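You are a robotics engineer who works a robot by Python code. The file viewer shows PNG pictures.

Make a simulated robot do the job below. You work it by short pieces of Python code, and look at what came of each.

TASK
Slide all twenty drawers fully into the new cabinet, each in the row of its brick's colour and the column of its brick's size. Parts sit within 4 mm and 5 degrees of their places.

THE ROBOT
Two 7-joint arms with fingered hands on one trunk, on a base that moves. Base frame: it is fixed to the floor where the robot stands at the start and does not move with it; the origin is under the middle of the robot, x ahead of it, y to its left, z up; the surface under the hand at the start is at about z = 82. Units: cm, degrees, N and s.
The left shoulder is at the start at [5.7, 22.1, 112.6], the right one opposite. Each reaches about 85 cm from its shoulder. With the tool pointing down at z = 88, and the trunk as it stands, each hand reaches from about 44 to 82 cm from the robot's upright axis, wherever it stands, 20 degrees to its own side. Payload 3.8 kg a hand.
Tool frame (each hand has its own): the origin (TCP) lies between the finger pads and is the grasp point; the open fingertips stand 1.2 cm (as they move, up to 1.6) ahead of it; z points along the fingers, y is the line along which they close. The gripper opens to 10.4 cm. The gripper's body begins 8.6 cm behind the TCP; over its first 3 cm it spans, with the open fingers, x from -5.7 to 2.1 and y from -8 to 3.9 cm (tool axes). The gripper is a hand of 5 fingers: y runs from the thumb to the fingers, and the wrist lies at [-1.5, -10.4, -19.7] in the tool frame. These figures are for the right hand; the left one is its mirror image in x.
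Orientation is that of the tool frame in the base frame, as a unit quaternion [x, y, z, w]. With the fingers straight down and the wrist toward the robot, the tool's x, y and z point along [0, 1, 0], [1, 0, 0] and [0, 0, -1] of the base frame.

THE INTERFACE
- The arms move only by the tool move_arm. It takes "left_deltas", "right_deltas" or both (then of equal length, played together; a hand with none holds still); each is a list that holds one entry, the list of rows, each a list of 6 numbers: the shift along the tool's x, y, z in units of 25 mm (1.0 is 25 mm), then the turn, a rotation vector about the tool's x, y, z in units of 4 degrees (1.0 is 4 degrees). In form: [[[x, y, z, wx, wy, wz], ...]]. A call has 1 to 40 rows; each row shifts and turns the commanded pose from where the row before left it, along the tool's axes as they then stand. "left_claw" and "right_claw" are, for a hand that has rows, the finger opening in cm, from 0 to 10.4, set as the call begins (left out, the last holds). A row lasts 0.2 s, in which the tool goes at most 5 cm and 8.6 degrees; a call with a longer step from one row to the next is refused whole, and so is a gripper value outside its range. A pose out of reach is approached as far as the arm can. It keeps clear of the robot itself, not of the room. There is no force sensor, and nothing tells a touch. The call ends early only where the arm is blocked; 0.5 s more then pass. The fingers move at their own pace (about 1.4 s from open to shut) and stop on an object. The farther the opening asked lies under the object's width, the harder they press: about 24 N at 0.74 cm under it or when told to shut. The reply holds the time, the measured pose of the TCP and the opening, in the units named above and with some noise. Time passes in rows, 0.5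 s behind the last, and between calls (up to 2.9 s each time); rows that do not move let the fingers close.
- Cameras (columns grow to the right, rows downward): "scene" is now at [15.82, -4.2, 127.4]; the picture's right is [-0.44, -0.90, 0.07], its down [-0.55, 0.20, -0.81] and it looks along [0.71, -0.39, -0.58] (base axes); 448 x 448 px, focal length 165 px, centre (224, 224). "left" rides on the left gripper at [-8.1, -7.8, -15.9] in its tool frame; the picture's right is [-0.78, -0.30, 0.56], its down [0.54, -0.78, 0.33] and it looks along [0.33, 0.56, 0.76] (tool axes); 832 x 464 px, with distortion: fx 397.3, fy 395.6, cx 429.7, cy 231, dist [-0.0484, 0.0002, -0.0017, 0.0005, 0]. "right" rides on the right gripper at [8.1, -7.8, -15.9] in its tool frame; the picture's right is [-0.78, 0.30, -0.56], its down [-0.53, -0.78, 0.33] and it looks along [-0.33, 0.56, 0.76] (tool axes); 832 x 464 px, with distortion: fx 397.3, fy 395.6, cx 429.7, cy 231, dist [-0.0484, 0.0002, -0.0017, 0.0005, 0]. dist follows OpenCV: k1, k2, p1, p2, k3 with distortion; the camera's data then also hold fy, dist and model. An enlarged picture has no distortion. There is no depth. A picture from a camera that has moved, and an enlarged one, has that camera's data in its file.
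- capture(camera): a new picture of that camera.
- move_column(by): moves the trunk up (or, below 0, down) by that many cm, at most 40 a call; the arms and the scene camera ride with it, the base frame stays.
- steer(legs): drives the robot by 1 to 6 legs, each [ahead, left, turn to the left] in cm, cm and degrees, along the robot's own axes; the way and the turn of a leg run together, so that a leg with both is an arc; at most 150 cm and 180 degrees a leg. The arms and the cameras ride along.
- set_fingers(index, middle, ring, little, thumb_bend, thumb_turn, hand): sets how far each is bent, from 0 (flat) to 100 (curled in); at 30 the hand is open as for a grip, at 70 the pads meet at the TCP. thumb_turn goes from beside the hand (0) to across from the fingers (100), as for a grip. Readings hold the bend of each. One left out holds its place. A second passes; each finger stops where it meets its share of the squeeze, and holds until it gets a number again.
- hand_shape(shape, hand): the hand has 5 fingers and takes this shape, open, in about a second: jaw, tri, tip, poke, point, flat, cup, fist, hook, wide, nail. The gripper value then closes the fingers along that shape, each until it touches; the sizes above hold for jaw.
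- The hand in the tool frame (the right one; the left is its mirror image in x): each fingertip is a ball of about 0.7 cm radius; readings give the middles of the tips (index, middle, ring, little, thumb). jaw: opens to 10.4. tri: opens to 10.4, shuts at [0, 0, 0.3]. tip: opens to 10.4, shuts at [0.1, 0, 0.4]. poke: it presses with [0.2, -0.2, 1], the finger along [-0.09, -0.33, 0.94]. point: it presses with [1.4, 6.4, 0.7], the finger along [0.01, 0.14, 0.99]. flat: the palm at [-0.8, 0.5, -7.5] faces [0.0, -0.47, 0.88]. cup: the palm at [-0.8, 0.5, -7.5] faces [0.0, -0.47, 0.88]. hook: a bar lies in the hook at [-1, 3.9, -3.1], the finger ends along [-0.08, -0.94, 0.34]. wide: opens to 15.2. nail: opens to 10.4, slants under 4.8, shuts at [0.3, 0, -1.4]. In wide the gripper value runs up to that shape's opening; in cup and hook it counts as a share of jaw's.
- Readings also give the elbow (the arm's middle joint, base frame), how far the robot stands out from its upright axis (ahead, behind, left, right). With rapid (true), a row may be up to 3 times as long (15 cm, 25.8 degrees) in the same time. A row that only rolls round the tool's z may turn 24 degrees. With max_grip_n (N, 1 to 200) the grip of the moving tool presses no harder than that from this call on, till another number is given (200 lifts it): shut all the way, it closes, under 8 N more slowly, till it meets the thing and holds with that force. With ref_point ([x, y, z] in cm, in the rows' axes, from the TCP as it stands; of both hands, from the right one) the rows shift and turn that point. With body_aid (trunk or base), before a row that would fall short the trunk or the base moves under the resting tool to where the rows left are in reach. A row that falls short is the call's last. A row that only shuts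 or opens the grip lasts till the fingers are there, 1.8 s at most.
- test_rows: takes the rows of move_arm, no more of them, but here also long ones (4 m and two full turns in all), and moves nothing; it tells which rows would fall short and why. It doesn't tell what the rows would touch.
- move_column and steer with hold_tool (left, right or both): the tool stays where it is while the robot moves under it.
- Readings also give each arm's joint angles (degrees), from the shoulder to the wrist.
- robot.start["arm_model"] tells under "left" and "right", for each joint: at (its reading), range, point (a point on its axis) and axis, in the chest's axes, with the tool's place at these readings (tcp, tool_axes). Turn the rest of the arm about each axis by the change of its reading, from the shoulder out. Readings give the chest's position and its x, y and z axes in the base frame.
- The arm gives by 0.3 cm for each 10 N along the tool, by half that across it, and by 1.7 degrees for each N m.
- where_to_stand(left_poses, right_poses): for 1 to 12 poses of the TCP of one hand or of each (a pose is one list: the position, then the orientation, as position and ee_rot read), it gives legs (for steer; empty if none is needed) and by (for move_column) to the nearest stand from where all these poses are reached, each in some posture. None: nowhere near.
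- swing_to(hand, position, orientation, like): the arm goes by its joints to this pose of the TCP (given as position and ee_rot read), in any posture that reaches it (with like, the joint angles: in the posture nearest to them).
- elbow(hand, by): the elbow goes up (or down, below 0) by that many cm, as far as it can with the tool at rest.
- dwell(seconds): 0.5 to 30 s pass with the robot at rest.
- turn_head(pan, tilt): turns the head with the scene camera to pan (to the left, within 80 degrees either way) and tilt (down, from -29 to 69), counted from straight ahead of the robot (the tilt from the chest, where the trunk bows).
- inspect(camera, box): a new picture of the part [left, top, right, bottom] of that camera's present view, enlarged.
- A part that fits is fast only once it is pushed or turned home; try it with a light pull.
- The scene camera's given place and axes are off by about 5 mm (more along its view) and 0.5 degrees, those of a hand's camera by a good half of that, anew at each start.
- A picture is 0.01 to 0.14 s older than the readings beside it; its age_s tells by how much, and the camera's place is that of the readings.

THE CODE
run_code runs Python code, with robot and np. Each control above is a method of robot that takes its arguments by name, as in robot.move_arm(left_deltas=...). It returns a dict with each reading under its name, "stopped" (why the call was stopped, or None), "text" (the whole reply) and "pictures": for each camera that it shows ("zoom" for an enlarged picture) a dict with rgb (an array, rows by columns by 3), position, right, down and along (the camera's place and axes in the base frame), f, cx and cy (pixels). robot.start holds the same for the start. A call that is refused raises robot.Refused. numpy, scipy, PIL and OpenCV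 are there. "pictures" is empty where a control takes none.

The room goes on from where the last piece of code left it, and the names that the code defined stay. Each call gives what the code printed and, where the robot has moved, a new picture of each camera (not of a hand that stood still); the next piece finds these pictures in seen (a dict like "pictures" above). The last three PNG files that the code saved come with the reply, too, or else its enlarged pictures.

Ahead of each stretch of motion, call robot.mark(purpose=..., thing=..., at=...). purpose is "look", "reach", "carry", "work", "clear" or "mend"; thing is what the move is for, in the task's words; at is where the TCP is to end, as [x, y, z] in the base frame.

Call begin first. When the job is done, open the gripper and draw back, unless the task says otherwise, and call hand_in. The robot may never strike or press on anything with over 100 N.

Request:
begin()

```text
The code runs in /workdir/runs/start0.
time_s: 0.0
left_position: [49.33, -6.13, 118.3]
left_ee_rot: [0.707, 0.707, 0.0, 0.0]
left_width: 10.36
left_shape: jaw
left_bend: [30.0, 30.0, 30.0, 30.0, 30.0, 97.0]
left_fingertips: [[-0.64, 5.83, 0.33], [1.14, 5.97, 0.44], [2.84, 5.99, 0.02], [4.34, 5.75, -1.89], [0.05, -5.92, 0.12]]
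left_joint angles: [109.1, 4.2, -56.3, 85.3, 56.8, -115.2, 65.1]
left_elbow: [34.12, 21.85, 119.06]
right_position: [31.63, -42.33, 122.03]
right_ee_rot: [0.707, 0.707, -0.001, 0.0]
right_width: 10.34
right_shape: jaw
right_bend: [30.0, 30.0, 30.0, 30.0, 30.0, 97.0]
right_fingertips: [[0.62, 5.79, 0.29], [-1.04, 5.93, 0.39], [-2.77, 5.86, 0.05], [-4.32, 5.71, -1.93], [-0.01, -5.94, 0.12]]
right_joint angles: [2.8, 86.1, 69.7, 112.1, 97.5, -115.2, 20.5]
right_elbow: [6.99, -51.3, 113.31]
trunk travel left (down, up): [-20.6, 25.1]
robot x, y, heading: [0.11, 0.22, -0.0]
stands out: [56.9, 31.6, 30.0, 57.5]
chest position: [1.81, -0.03, 113.29]
chest axes: [[0.9864, 0.0, -0.1646], [0.0, 1.0, 0.0001], [0.1646, -0.0001, 0.9864]]
head pan, tilt: [-26.2, 26.9]
at 0 s; pictures: scene, right, left
```

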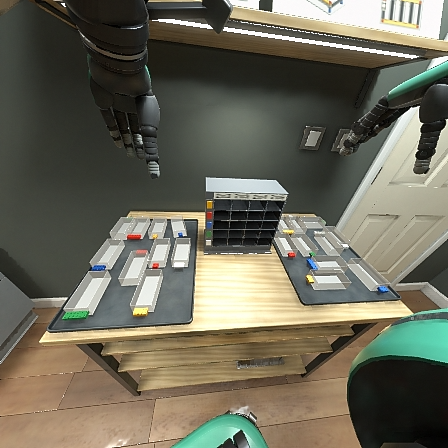

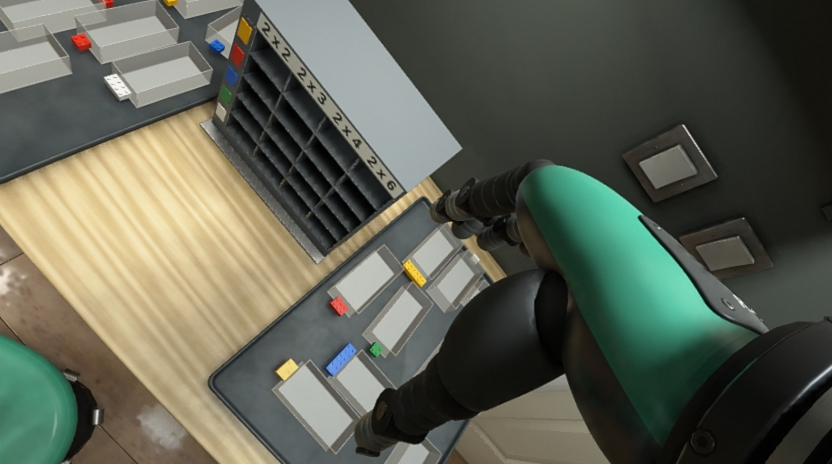

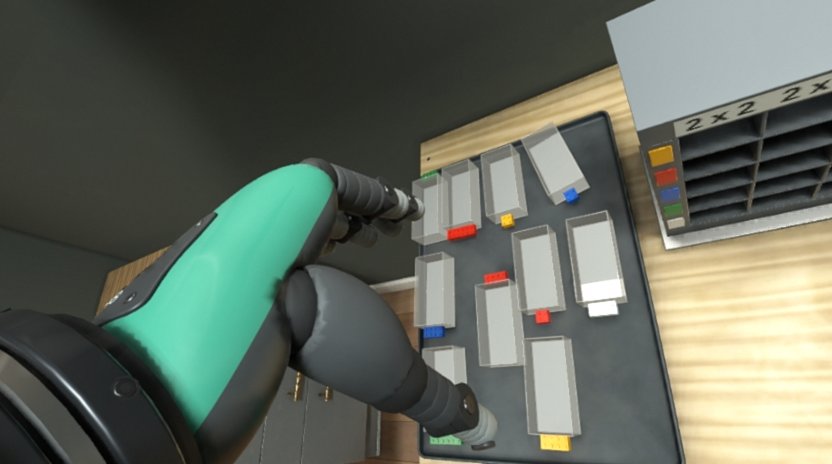

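```python
import numpy as np, json
from PIL import Image
s=robot.start
for k,v in s.items():
    if k=='pictures':
        for c,p in v.items():
            print(c,{kk:(vv if kk!='rgb' else vv.shape) for kk,vv in p.items()})
    else: print(k,v)
print([m for m in dir(robot) if not m.startswith('_')])
r=robot.inspect(camera='scene',box=[190,165,300,275])
print({kk:(vv if kk!='rgb' else vv.shape) for kk,vv in r['pictures']['zoom'].items()})
r=robot.inspect(camera='scene',box=[45,185,205,345])
r=robot.inspect(camera='scene',box=[270,190,400,320])
```

```text
stopped None
text time_s: 0.0
left_position: [49.33, -6.13, 118.3]
left_ee_rot: [0.707, 0.707, 0.0, 0.0]
left_width: 10.36
left_shape: jaw
left_bend: [30.0, 30.0, 30.0, 30.0, 30.0, 97.0]
left_fingertips: [[-0.64, 5.83, 0.33], [1.14, 5.97, 0.44], [2.84, 5.99, 0.02], [4.34, 5.75, -1.89], [0.05, -5.92, 0.12]]
left_joint angles: [109.1, 4.2, -56.3, 85.3, 56.8, -115.2, 65.1]
left_elbow: [34.12, 21.85, 119.06]
right_position: [31.63, -42.33, 122.03]
right_ee_rot: [0.707, 0.707, -0.001, 0.0]
right_width: 10.34
right_shape: jaw
right_bend: [30.0, 30.0, 30.0, 30.0, 30.0, 97.0]
right_fingertips: [[0.62, 5.79, 0.29], [-1.04, 5.93, 0.39], [-2.77, 5.86, 0.05], [-4.32, 5.71, -1.93], [-0.01, -5.94, 0.12]]
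right_joint angles: [2.8, 86.1, 69.7, 112.1, 97.5, -115.2, 20.5]
right_elbow: [6.99, -51.3, 113.31]
trunk travel left (down, up): [-20.6, 25.1]
robot x, y, heading: [0.11, 0.22, -0.0]
stands out: [56.9, 31.6, 30.0, 57.5]
chest position: [1.81, -0.03, 113.29]
chest axes: [[0.9864, 0.0, -0.1646], [0.0, 1.0, 0.0001], [0.1646, -0.0001, 0.9864]]
head pan, tilt: [-26.2, 26.9]
time_s 0.0
left_position [49.33, -6.13, 118.3]
left_ee_rot [0.707, 0.707, 0.0, 0.0]
left_width 10.36
left_shape jaw
left_bend [30.0, 30.0, 30.0, 30.0, 30.0, 97.0]
left_fingertips [[-0.64, 5.83, 0.33], [1.14, 5.97, 0.44], [2.84, 5.99, 0.02], [4.34, 5.75, -1.89], [0.05, -5.92, 0.12]]
left_joint angles [109.1, 4.2, -56.3, 85.3, 56.8, -115.2, 65.1]
left_elbow [34.12, 21.85, 119.06]
right_position [31.63, -42.33, 122.03]
right_ee_rot [0.707, 0.707, -0.001, 0.0]
right_width 10.34
right_shape jaw
right_bend [30.0, 30.0, 30.0, 30.0, 30.0, 97.0]
right_fingertips [[0.62, 5.79, 0.29], [-1.04, 5.93, 0.39], [-2.77, 5.86, 0.05], [-4.32, 5.71, -1.93], [-0.01, -5.94, 0.12]]
right_joint angles [2.8, 86.1, 69.7, 112.1, 97.5, -115.2, 20.5]
right_elbow [6.99, -51.3, 113.31]
trunk travel left (down, up) [-20.6, 25.1]
robot x, y, heading [0.11, 0.22, -0.0]
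stands out [56.9, 31.6, 30.0, 57.5]
chest position [1.81, -0.03, 113.29]
chest axes [[0.9864, 0.0, -0.1646], [0.0, 1.0, 0.0001], [0.1646, -0.0001, 0.9864]]
head pan, tilt [-26.2, 26.9]
scene {'position': array([ 15.82,  -4.2 , 127.4 ]), 'right': array([-0.4354, -0.8973,  0.0725]), 'down': array([-0.5474,  0.1999, -0.8126]), 'along': array([ 0.7147, -0.3935, -0.5782]), 'f': 164.9, 'cx': 224.0, 'cy': 224.0, 'age_s': 0.023, 'rgb': (448, 448, 3)}
right {'position': array([ 23.76, -34.37, 138.24]), 'right': array([ 0.296 , -0.7765,  0.5562]), 'down': array([-0.7772, -0.5343, -0.3324]), 'along': array([ 0.5553, -0.3339, -0.7617]), 'f': 397.3, 'cx': 429.7, 'cy': 231.0, 'fy': 395.6, 'dist': array([-0.0484,  0.0002, -0.0017,  0.0005,  0.    ]), 'model': 'radial', 'age_s': 0.044, 'rgb': (464, 832, 3)}
left {'position': array([ 41.48, -14.06, 134.29]), 'right': array([-0.2955, -0.7753, -0.5582]), 'down': array([-0.7766,  0.5353, -0.3322]), 'along': array([ 0.5564,  0.3353, -0.7603]), 'f': 397.3, 'cx': 429.7, 'cy': 231.0, 'fy': 395.6, 'dist': array([-0.0484,  0.0002, -0.0017,  0.0005,  0.    ]), 'model': 'radial', 'age_s': 0.033, 'rgb': (464, 832, 3)}
arm_model {'left': {'at': [109.07, 4.25, -56.3, 85.25, 56.82, -115.17, 65.08], 'range': [[-66.0, 170.0], [-23.0, 147.0], [-147.0, 147.0], [2.0, 144.0], [-164.0, 164.0], [-115.0, 115.0], [-172.0, 172.0]], 'point': [[3.97, 15.22, 0.02], [3.97, 22.12, 0.02], [12.23, 22.77, 2.88], [31.13, 21.84, 11.15], [33.47, 13.64, 17.96], [32.47, -4.66, 30.66], [36.46, -4.66, 26.87]], 'axis': [[0.0, -1.0, 0.0001], [-0.3269, 0.0001, 0.9451], [-0.9425, -0.0741, -0.326], [0.3108, -0.5534, -0.7728], [0.0447, 0.8207, -0.5697], [-0.6245, -0.4221, -0.6572], [-0.7248, -0.0004, 0.689]], 'slides': [False, False, False, False, False, False, False], 'tcp': [46.01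, -6.15, 12.92], 'tool_axes': [[-0.0009, 1.0, -0.0004], [0.9864, 0.001, 0.1642], [0.1642, -0.0002, -0.9864]]}, 'right': {'at': [2.83, 86.08, 69.72, 112.14, 97.55, -115.17, 20.46], 'range': [[-66.0, 170.0], [-23.0, 147.0], [-147.0, 147.0], [2.0, 144.0], [-164.0, 164.0], [-115.0, 115.0], [-172.0, 172.0]], 'point': [[3.97, -15.19, 0.02], [3.97, -22.1, 0.03], [4.0, -30.84, -0.57], [4.96, -51.42, 0.85], [8.2, -50.9, 11.25], [14.37, -43.83, 31.49], [18.35, -43.84, 27.69]], 'axis': [[0.0, -1.0, 0.0001], [-0.9988, 0.0, -0.0496], [0.0034, -0.9977, -0.0681], [-0.954, -0.0236, 0.2989], [0.2764, 0.3169, 0.9073], [0.2405, -0.9369, 0.2539], [0.7246, -0.0008, -0.6892]], 'slides': [False, False, False, False, False, False, False], 'tcp': [27.9, -42.35, 13.74], 'tool_axes': [[0.0004, 1.0, -0.0007], [0.9865, -0.0003, 0.1639], [0.1639, -0.0008, -0.9865]]}}
['Refused', 'start']
{'position': array([ 15.82,  -4.2 , 127.4 ]), 'right': array([-0.4354, -0.8973,  0.0725]), 'down': array([-0.5474,  0.1999, -0.8126]), 'along': array([ 0.7147, -0.3935, -0.5782]), 'f': 671.7, 'cx': 138.5, 'cy': 240.3, 'age_s': 0.023, 'rgb': (448, 448, 3)}
at 0 s; pictures: 002_zoom.png, 003_zoom.png, 004_zoom.png
```

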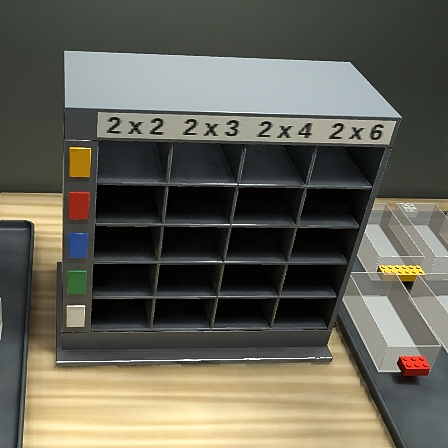

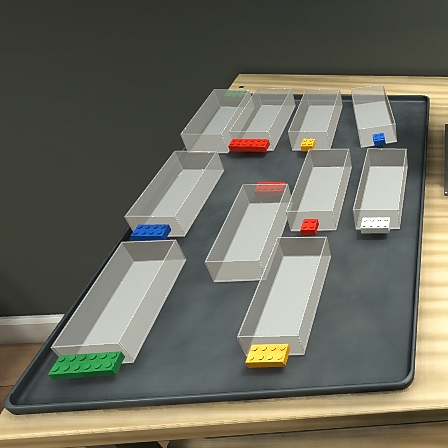

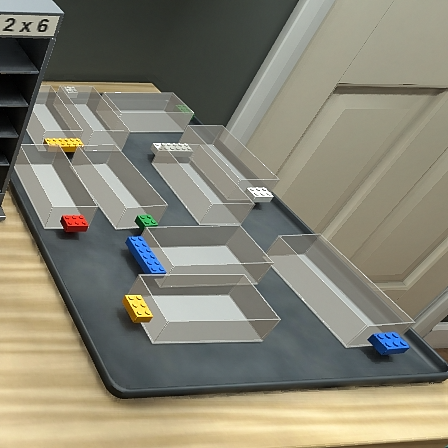

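```python
import cv2, pickle, os
from scipy.spatial.transform import Rotation as Rot
from scipy.optimize import least_squares
np.set_printoptions(precision=2,suppress=True,linewidth=160)
PIC={}
def ray(p,u,v):
    f=p['f']; fy=p.get('fy',f)
    if p.get('dist') is not None:
        K=np.array([[f,0,p['cx']],[0,fy,p['cy']],[0,0,1.]])
        x,y=cv2.undistortPoints(np.array([[[u,v]]],float),K,np.array(p['dist'],float))[0,0]
    else:
        x,y=(u-p['cx'])/f,(v-p['cy'])/fy
    d=x*np.array(p['right'])+y*np.array(p['down'])+np.array(p['along'])
    return d/np.linalg.norm(d)
def onz(p,u,v,z):
    d=ray(p,u,v); o=np.array(p['position']); return o+d*(z-o[2])/d[2]
def proj(p,P):
    P=np.atleast_2d(np.array(P,float))-np.array(p['position'])
    z=P@np.array(p['along']); x=P@np.array(p['right'])/z; y=P@np.array(p['down'])/z
    if p.get('dist') is not None:
        k1,k2,p1,p2,k3=p['dist']; r2=x*x+y*y; s=1+k1*r2+k2*r2*r2+k3*r2**3
        x,y=x*s+2*p1*x*y+p2*(r2+2*x*x), y*s+p1*(r2+2*y*y)+2*p2*x*y
    return np.stack([p['f']*x+p['cx'],p.get('fy',p['f'])*y+p['cy']],1)
def tri(obs):
    A=np.zeros((3,3));b=np.zeros(3)
    for p,u,v in obs:
        d=ray(p,u,v);M=np.eye(3)-np.outer(d,d);A+=M;b+=M@np.array(p['position'])
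    X=np.linalg.solve(A,b)
    return X,[round(float(np.linalg.norm(np.cross(ray(p,u,v),X-p['position']))),2) for p,u,v in obs]
def zoom(cam,box,name=None,show=False,scale=1):
    p=robot.inspect(camera=cam,box=[int(b) for b in box])['pictures']['zoom']
    if name: PIC[name]=p
    if show: save(p['rgb'],name,scale)
    return p
def save(rgb,name,scale=1):
    im=Image.fromarray(np.ascontiguousarray(rgb).astype(np.uint8))
    if scale!=1: im=im.resize((int(im.width*scale),int(im.height*scale)),Image.LANCZOS)
    im.save(f'{name}.png')
for c in ('scene','left','right'): PIC['s0_'+c]=robot.start['pictures'][c]
p=zoom('left',[400,90,700,280],'L0a',True,1.5); print(p['rgb'].shape,p['f'])
p=zoom('left',[400,270,700,464],'L0b',True,1.5)
p=zoom('left',[600,0,832,260],'L0c',True,1.5); print(p['rgb'].shape,p['f'])
print(os.getcwd())
```

```text
(461, 832, 3) 933.9
(461, 832, 3) 652.2
/workdir/runs/start0
at 0 s; pictures: L0a.png, L0b.png, L0c.png
```

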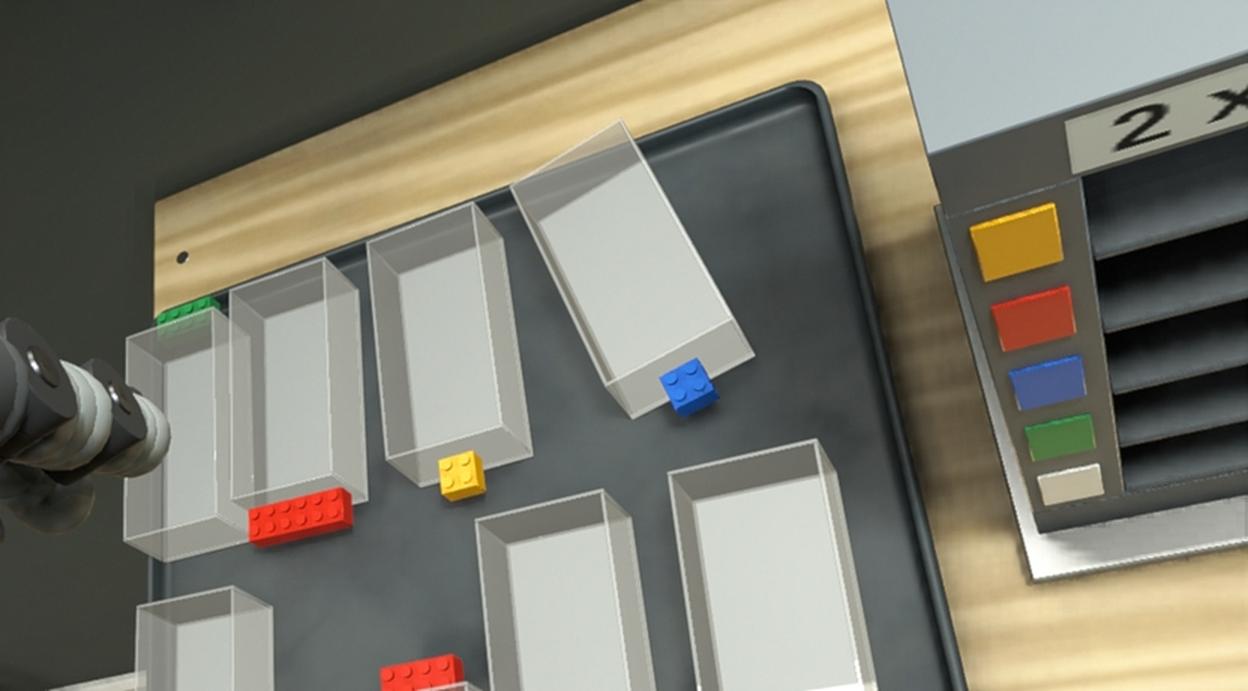

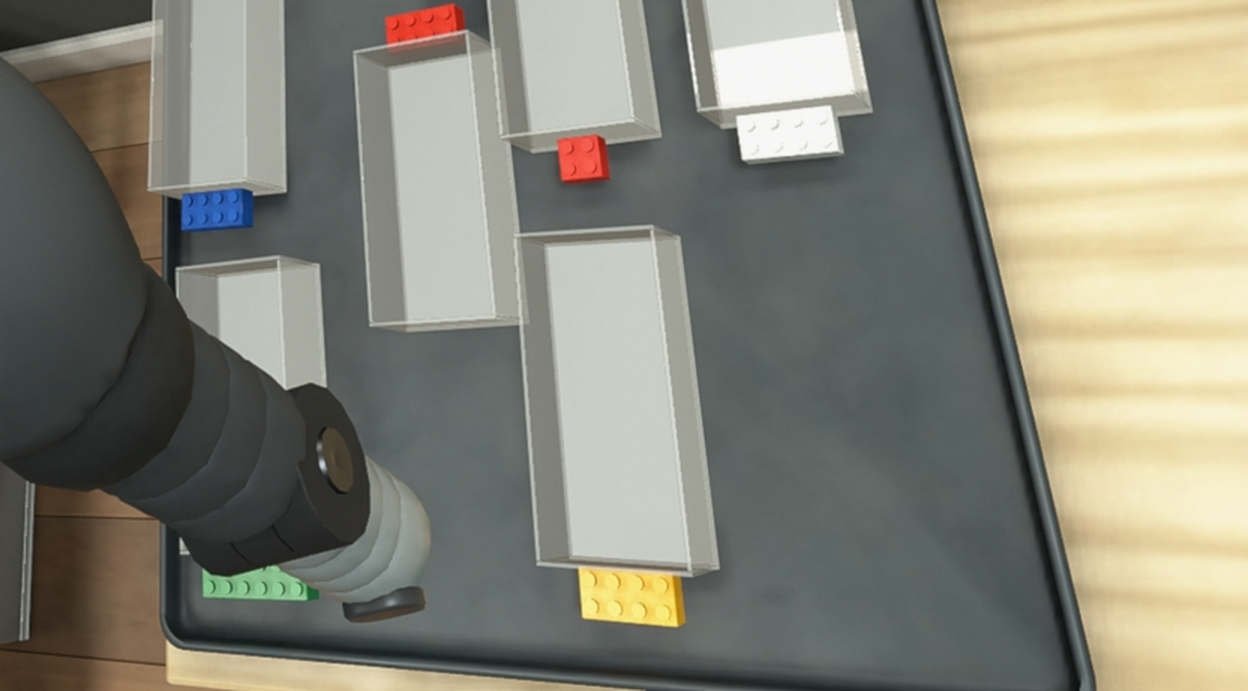

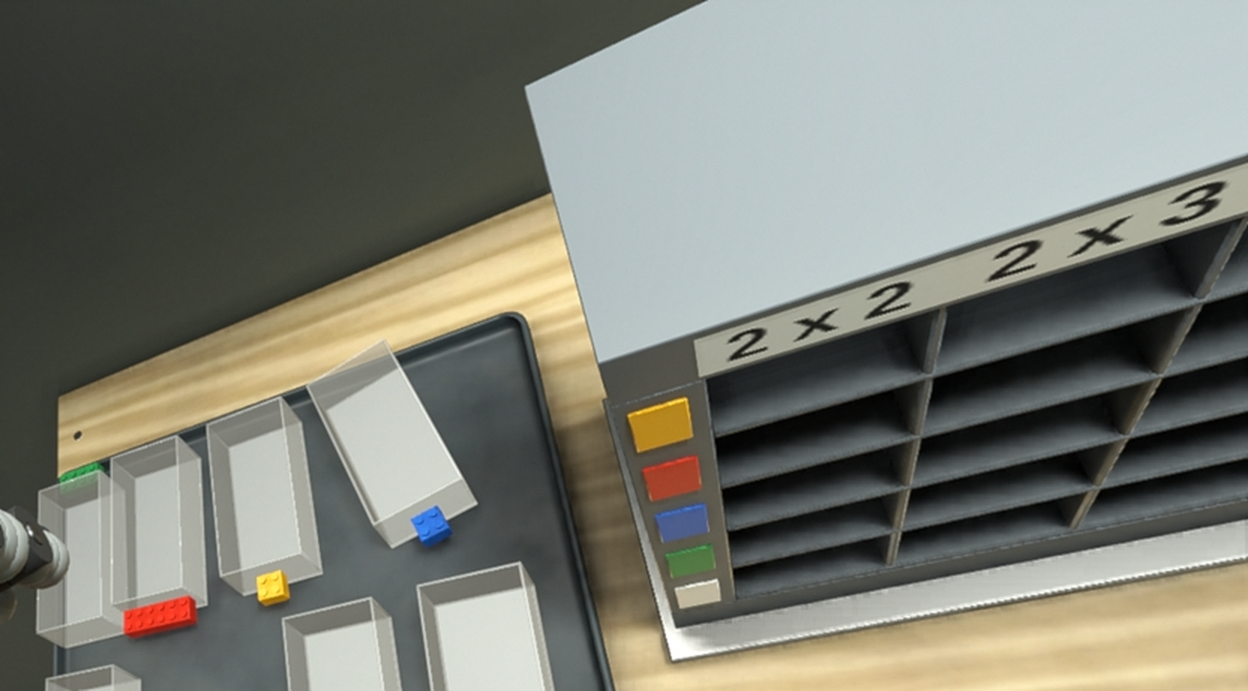

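```python
p=zoom('right',[170,0,490,270],'R0a',True,1.5); print(p['rgb'].shape,p['f'])
p=zoom('right',[260,210,520,380],'R0b',True,1.5)
p=zoom('right',[200,320,480,464],'R0c',True,1.5)
```

```text
(461, 832, 3) 651.3
at 0 s; pictures: R0a.png, R0b.png, R0c.png
```

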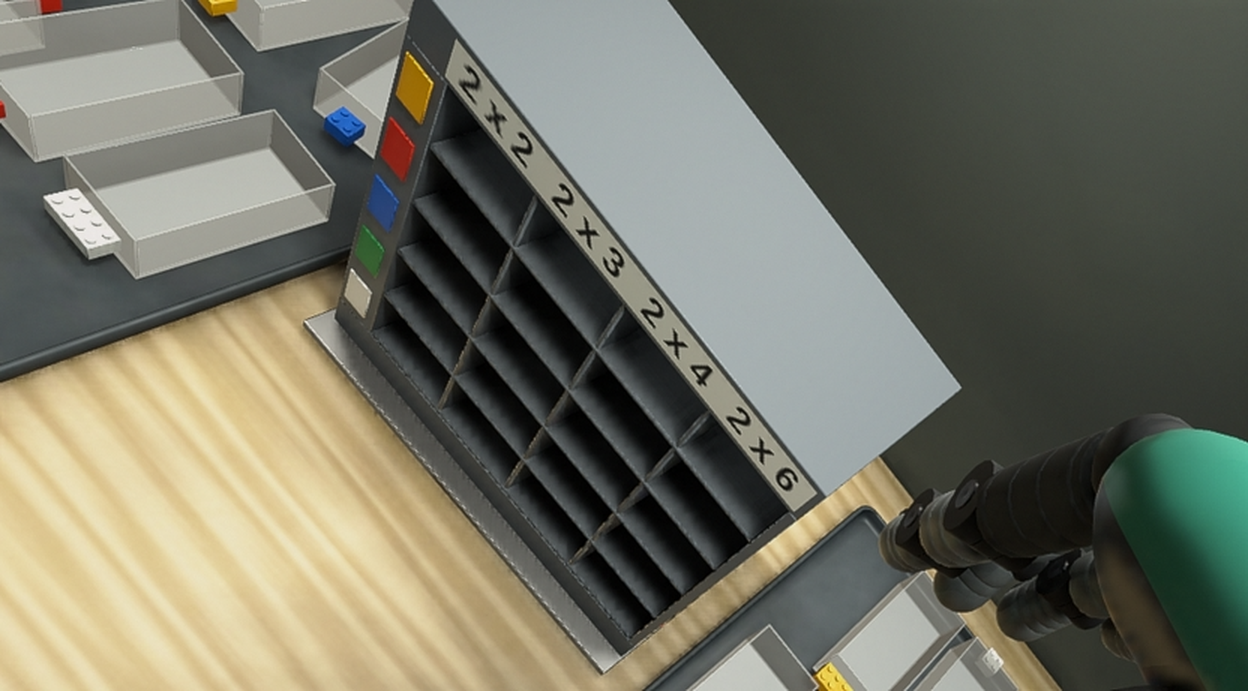

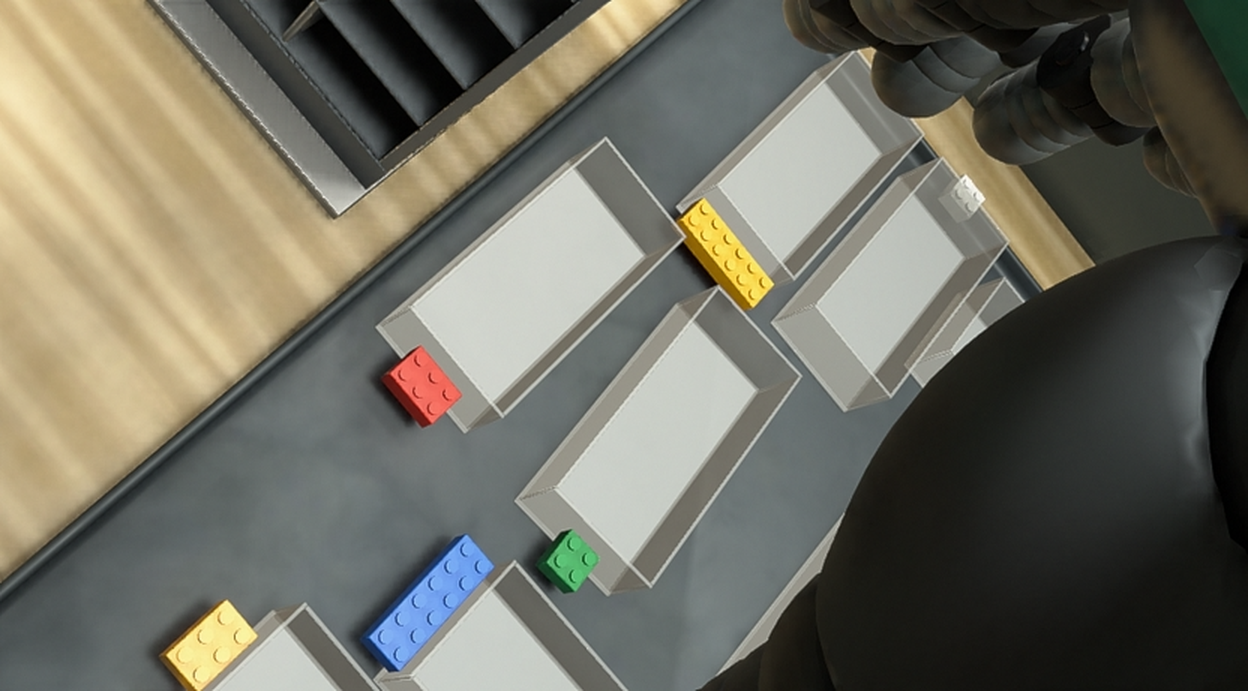

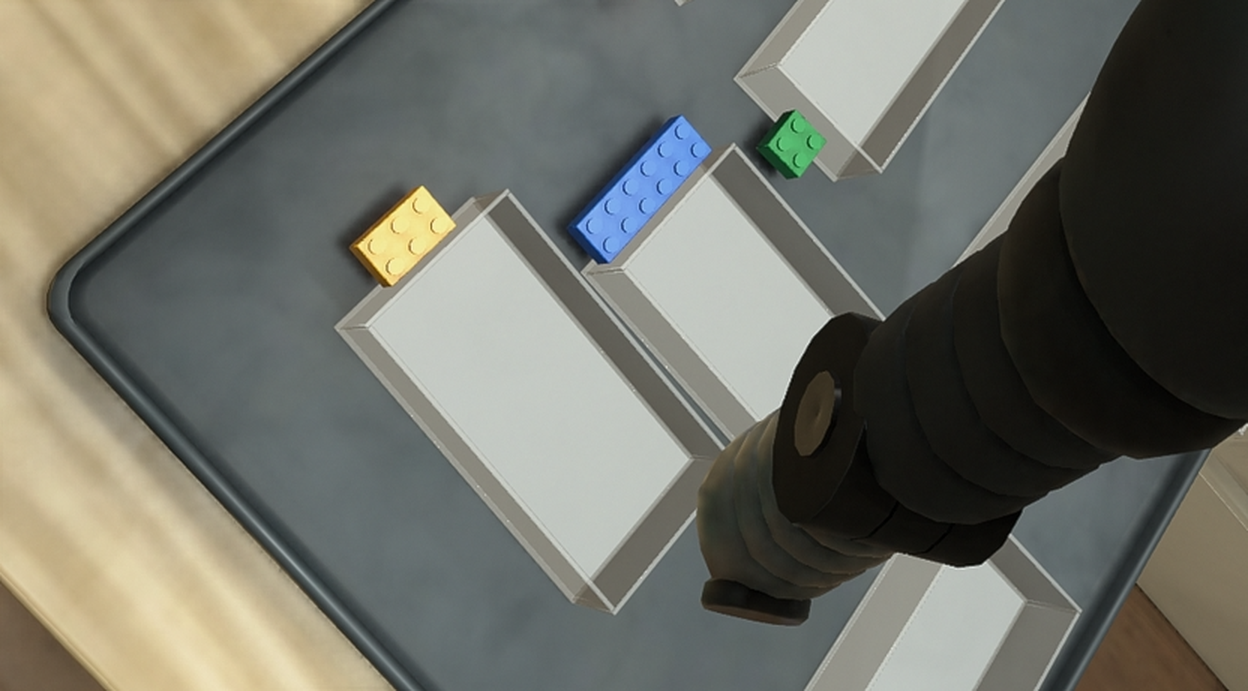

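```python
p=zoom('right',[0,0,270,150],'R0d',True,1.5); print(p['rgb'].shape,p['f'])
p=zoom('scene',[270,200,345,275],'S0a',True,2.5)
p=zoom('scene',[295,240,400,315],'S0b',True,2.5)
```

```text
(461, 832, 3) 1069.4
at 0 s; pictures: R0d.png, S0a.png, S0b.png
```

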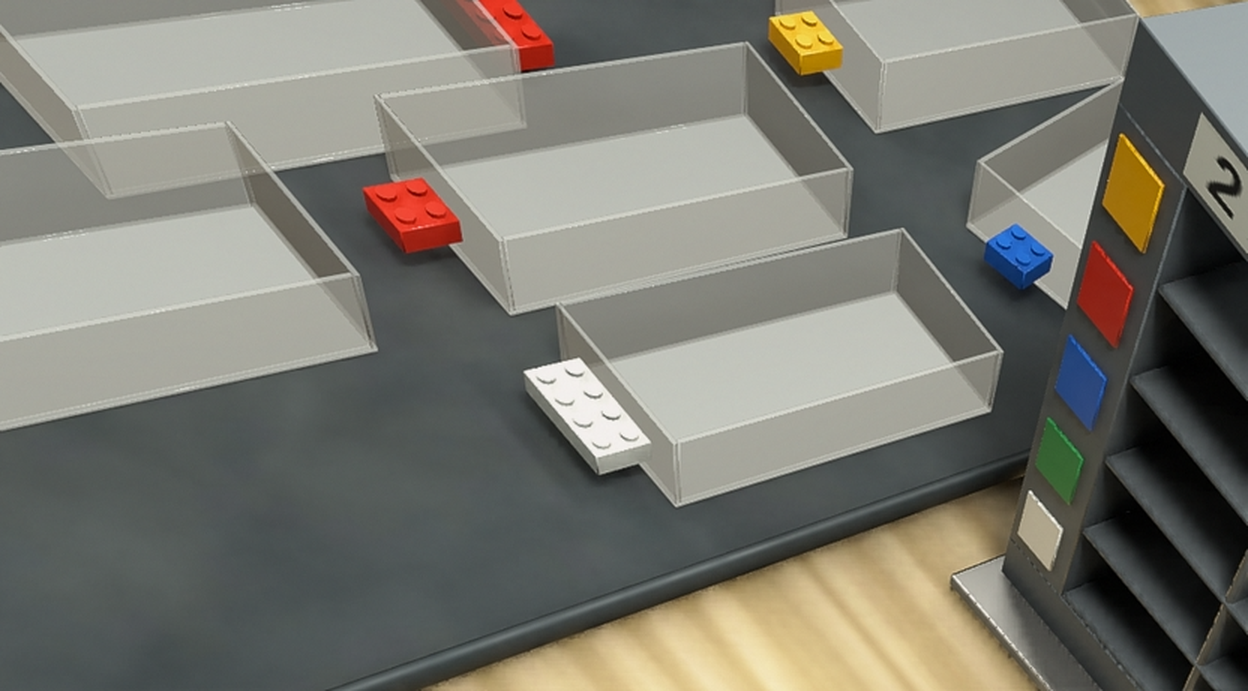

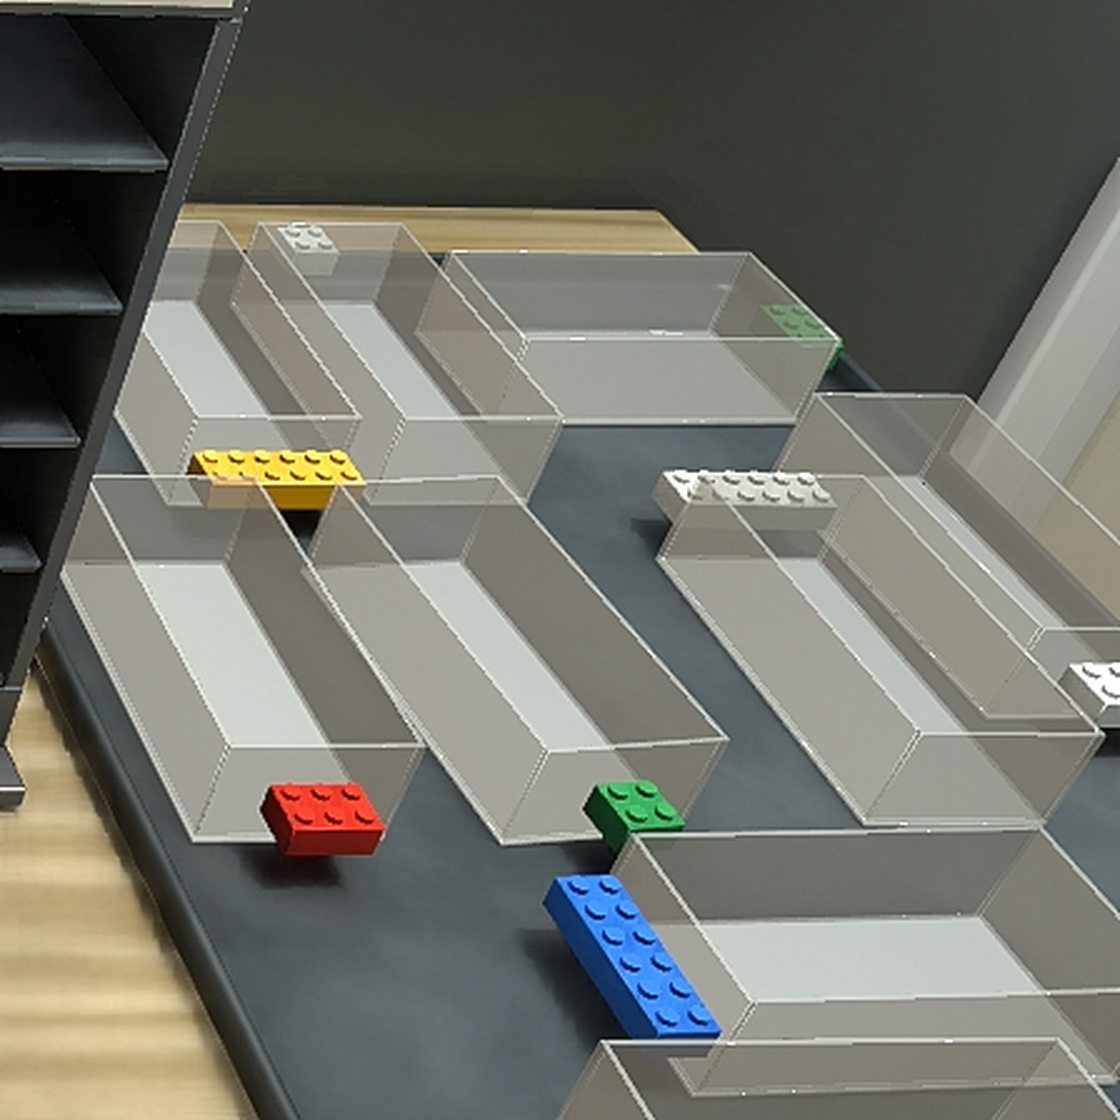

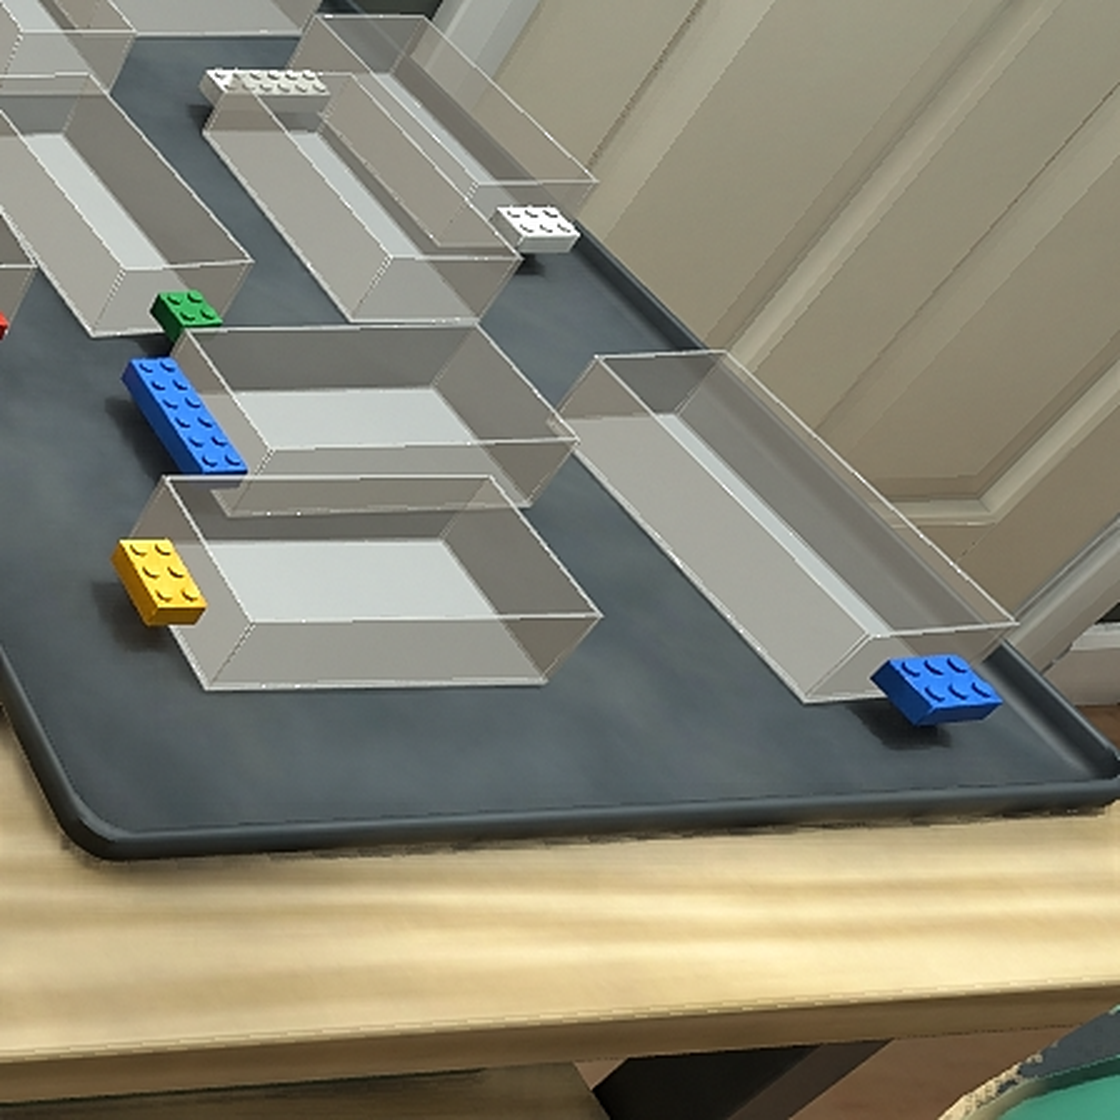

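```python
p=zoom('scene',[105,205,195,280],'S0c',True,2.5)
p=zoom('scene',[55,240,175,330],'S0d',True,2.5)
p=zoom('scene',[198,170,298,262],'S0e',True,2.5)
```

```text
at 0 s; pictures: S0c.png, S0d.png, S0e.png
```

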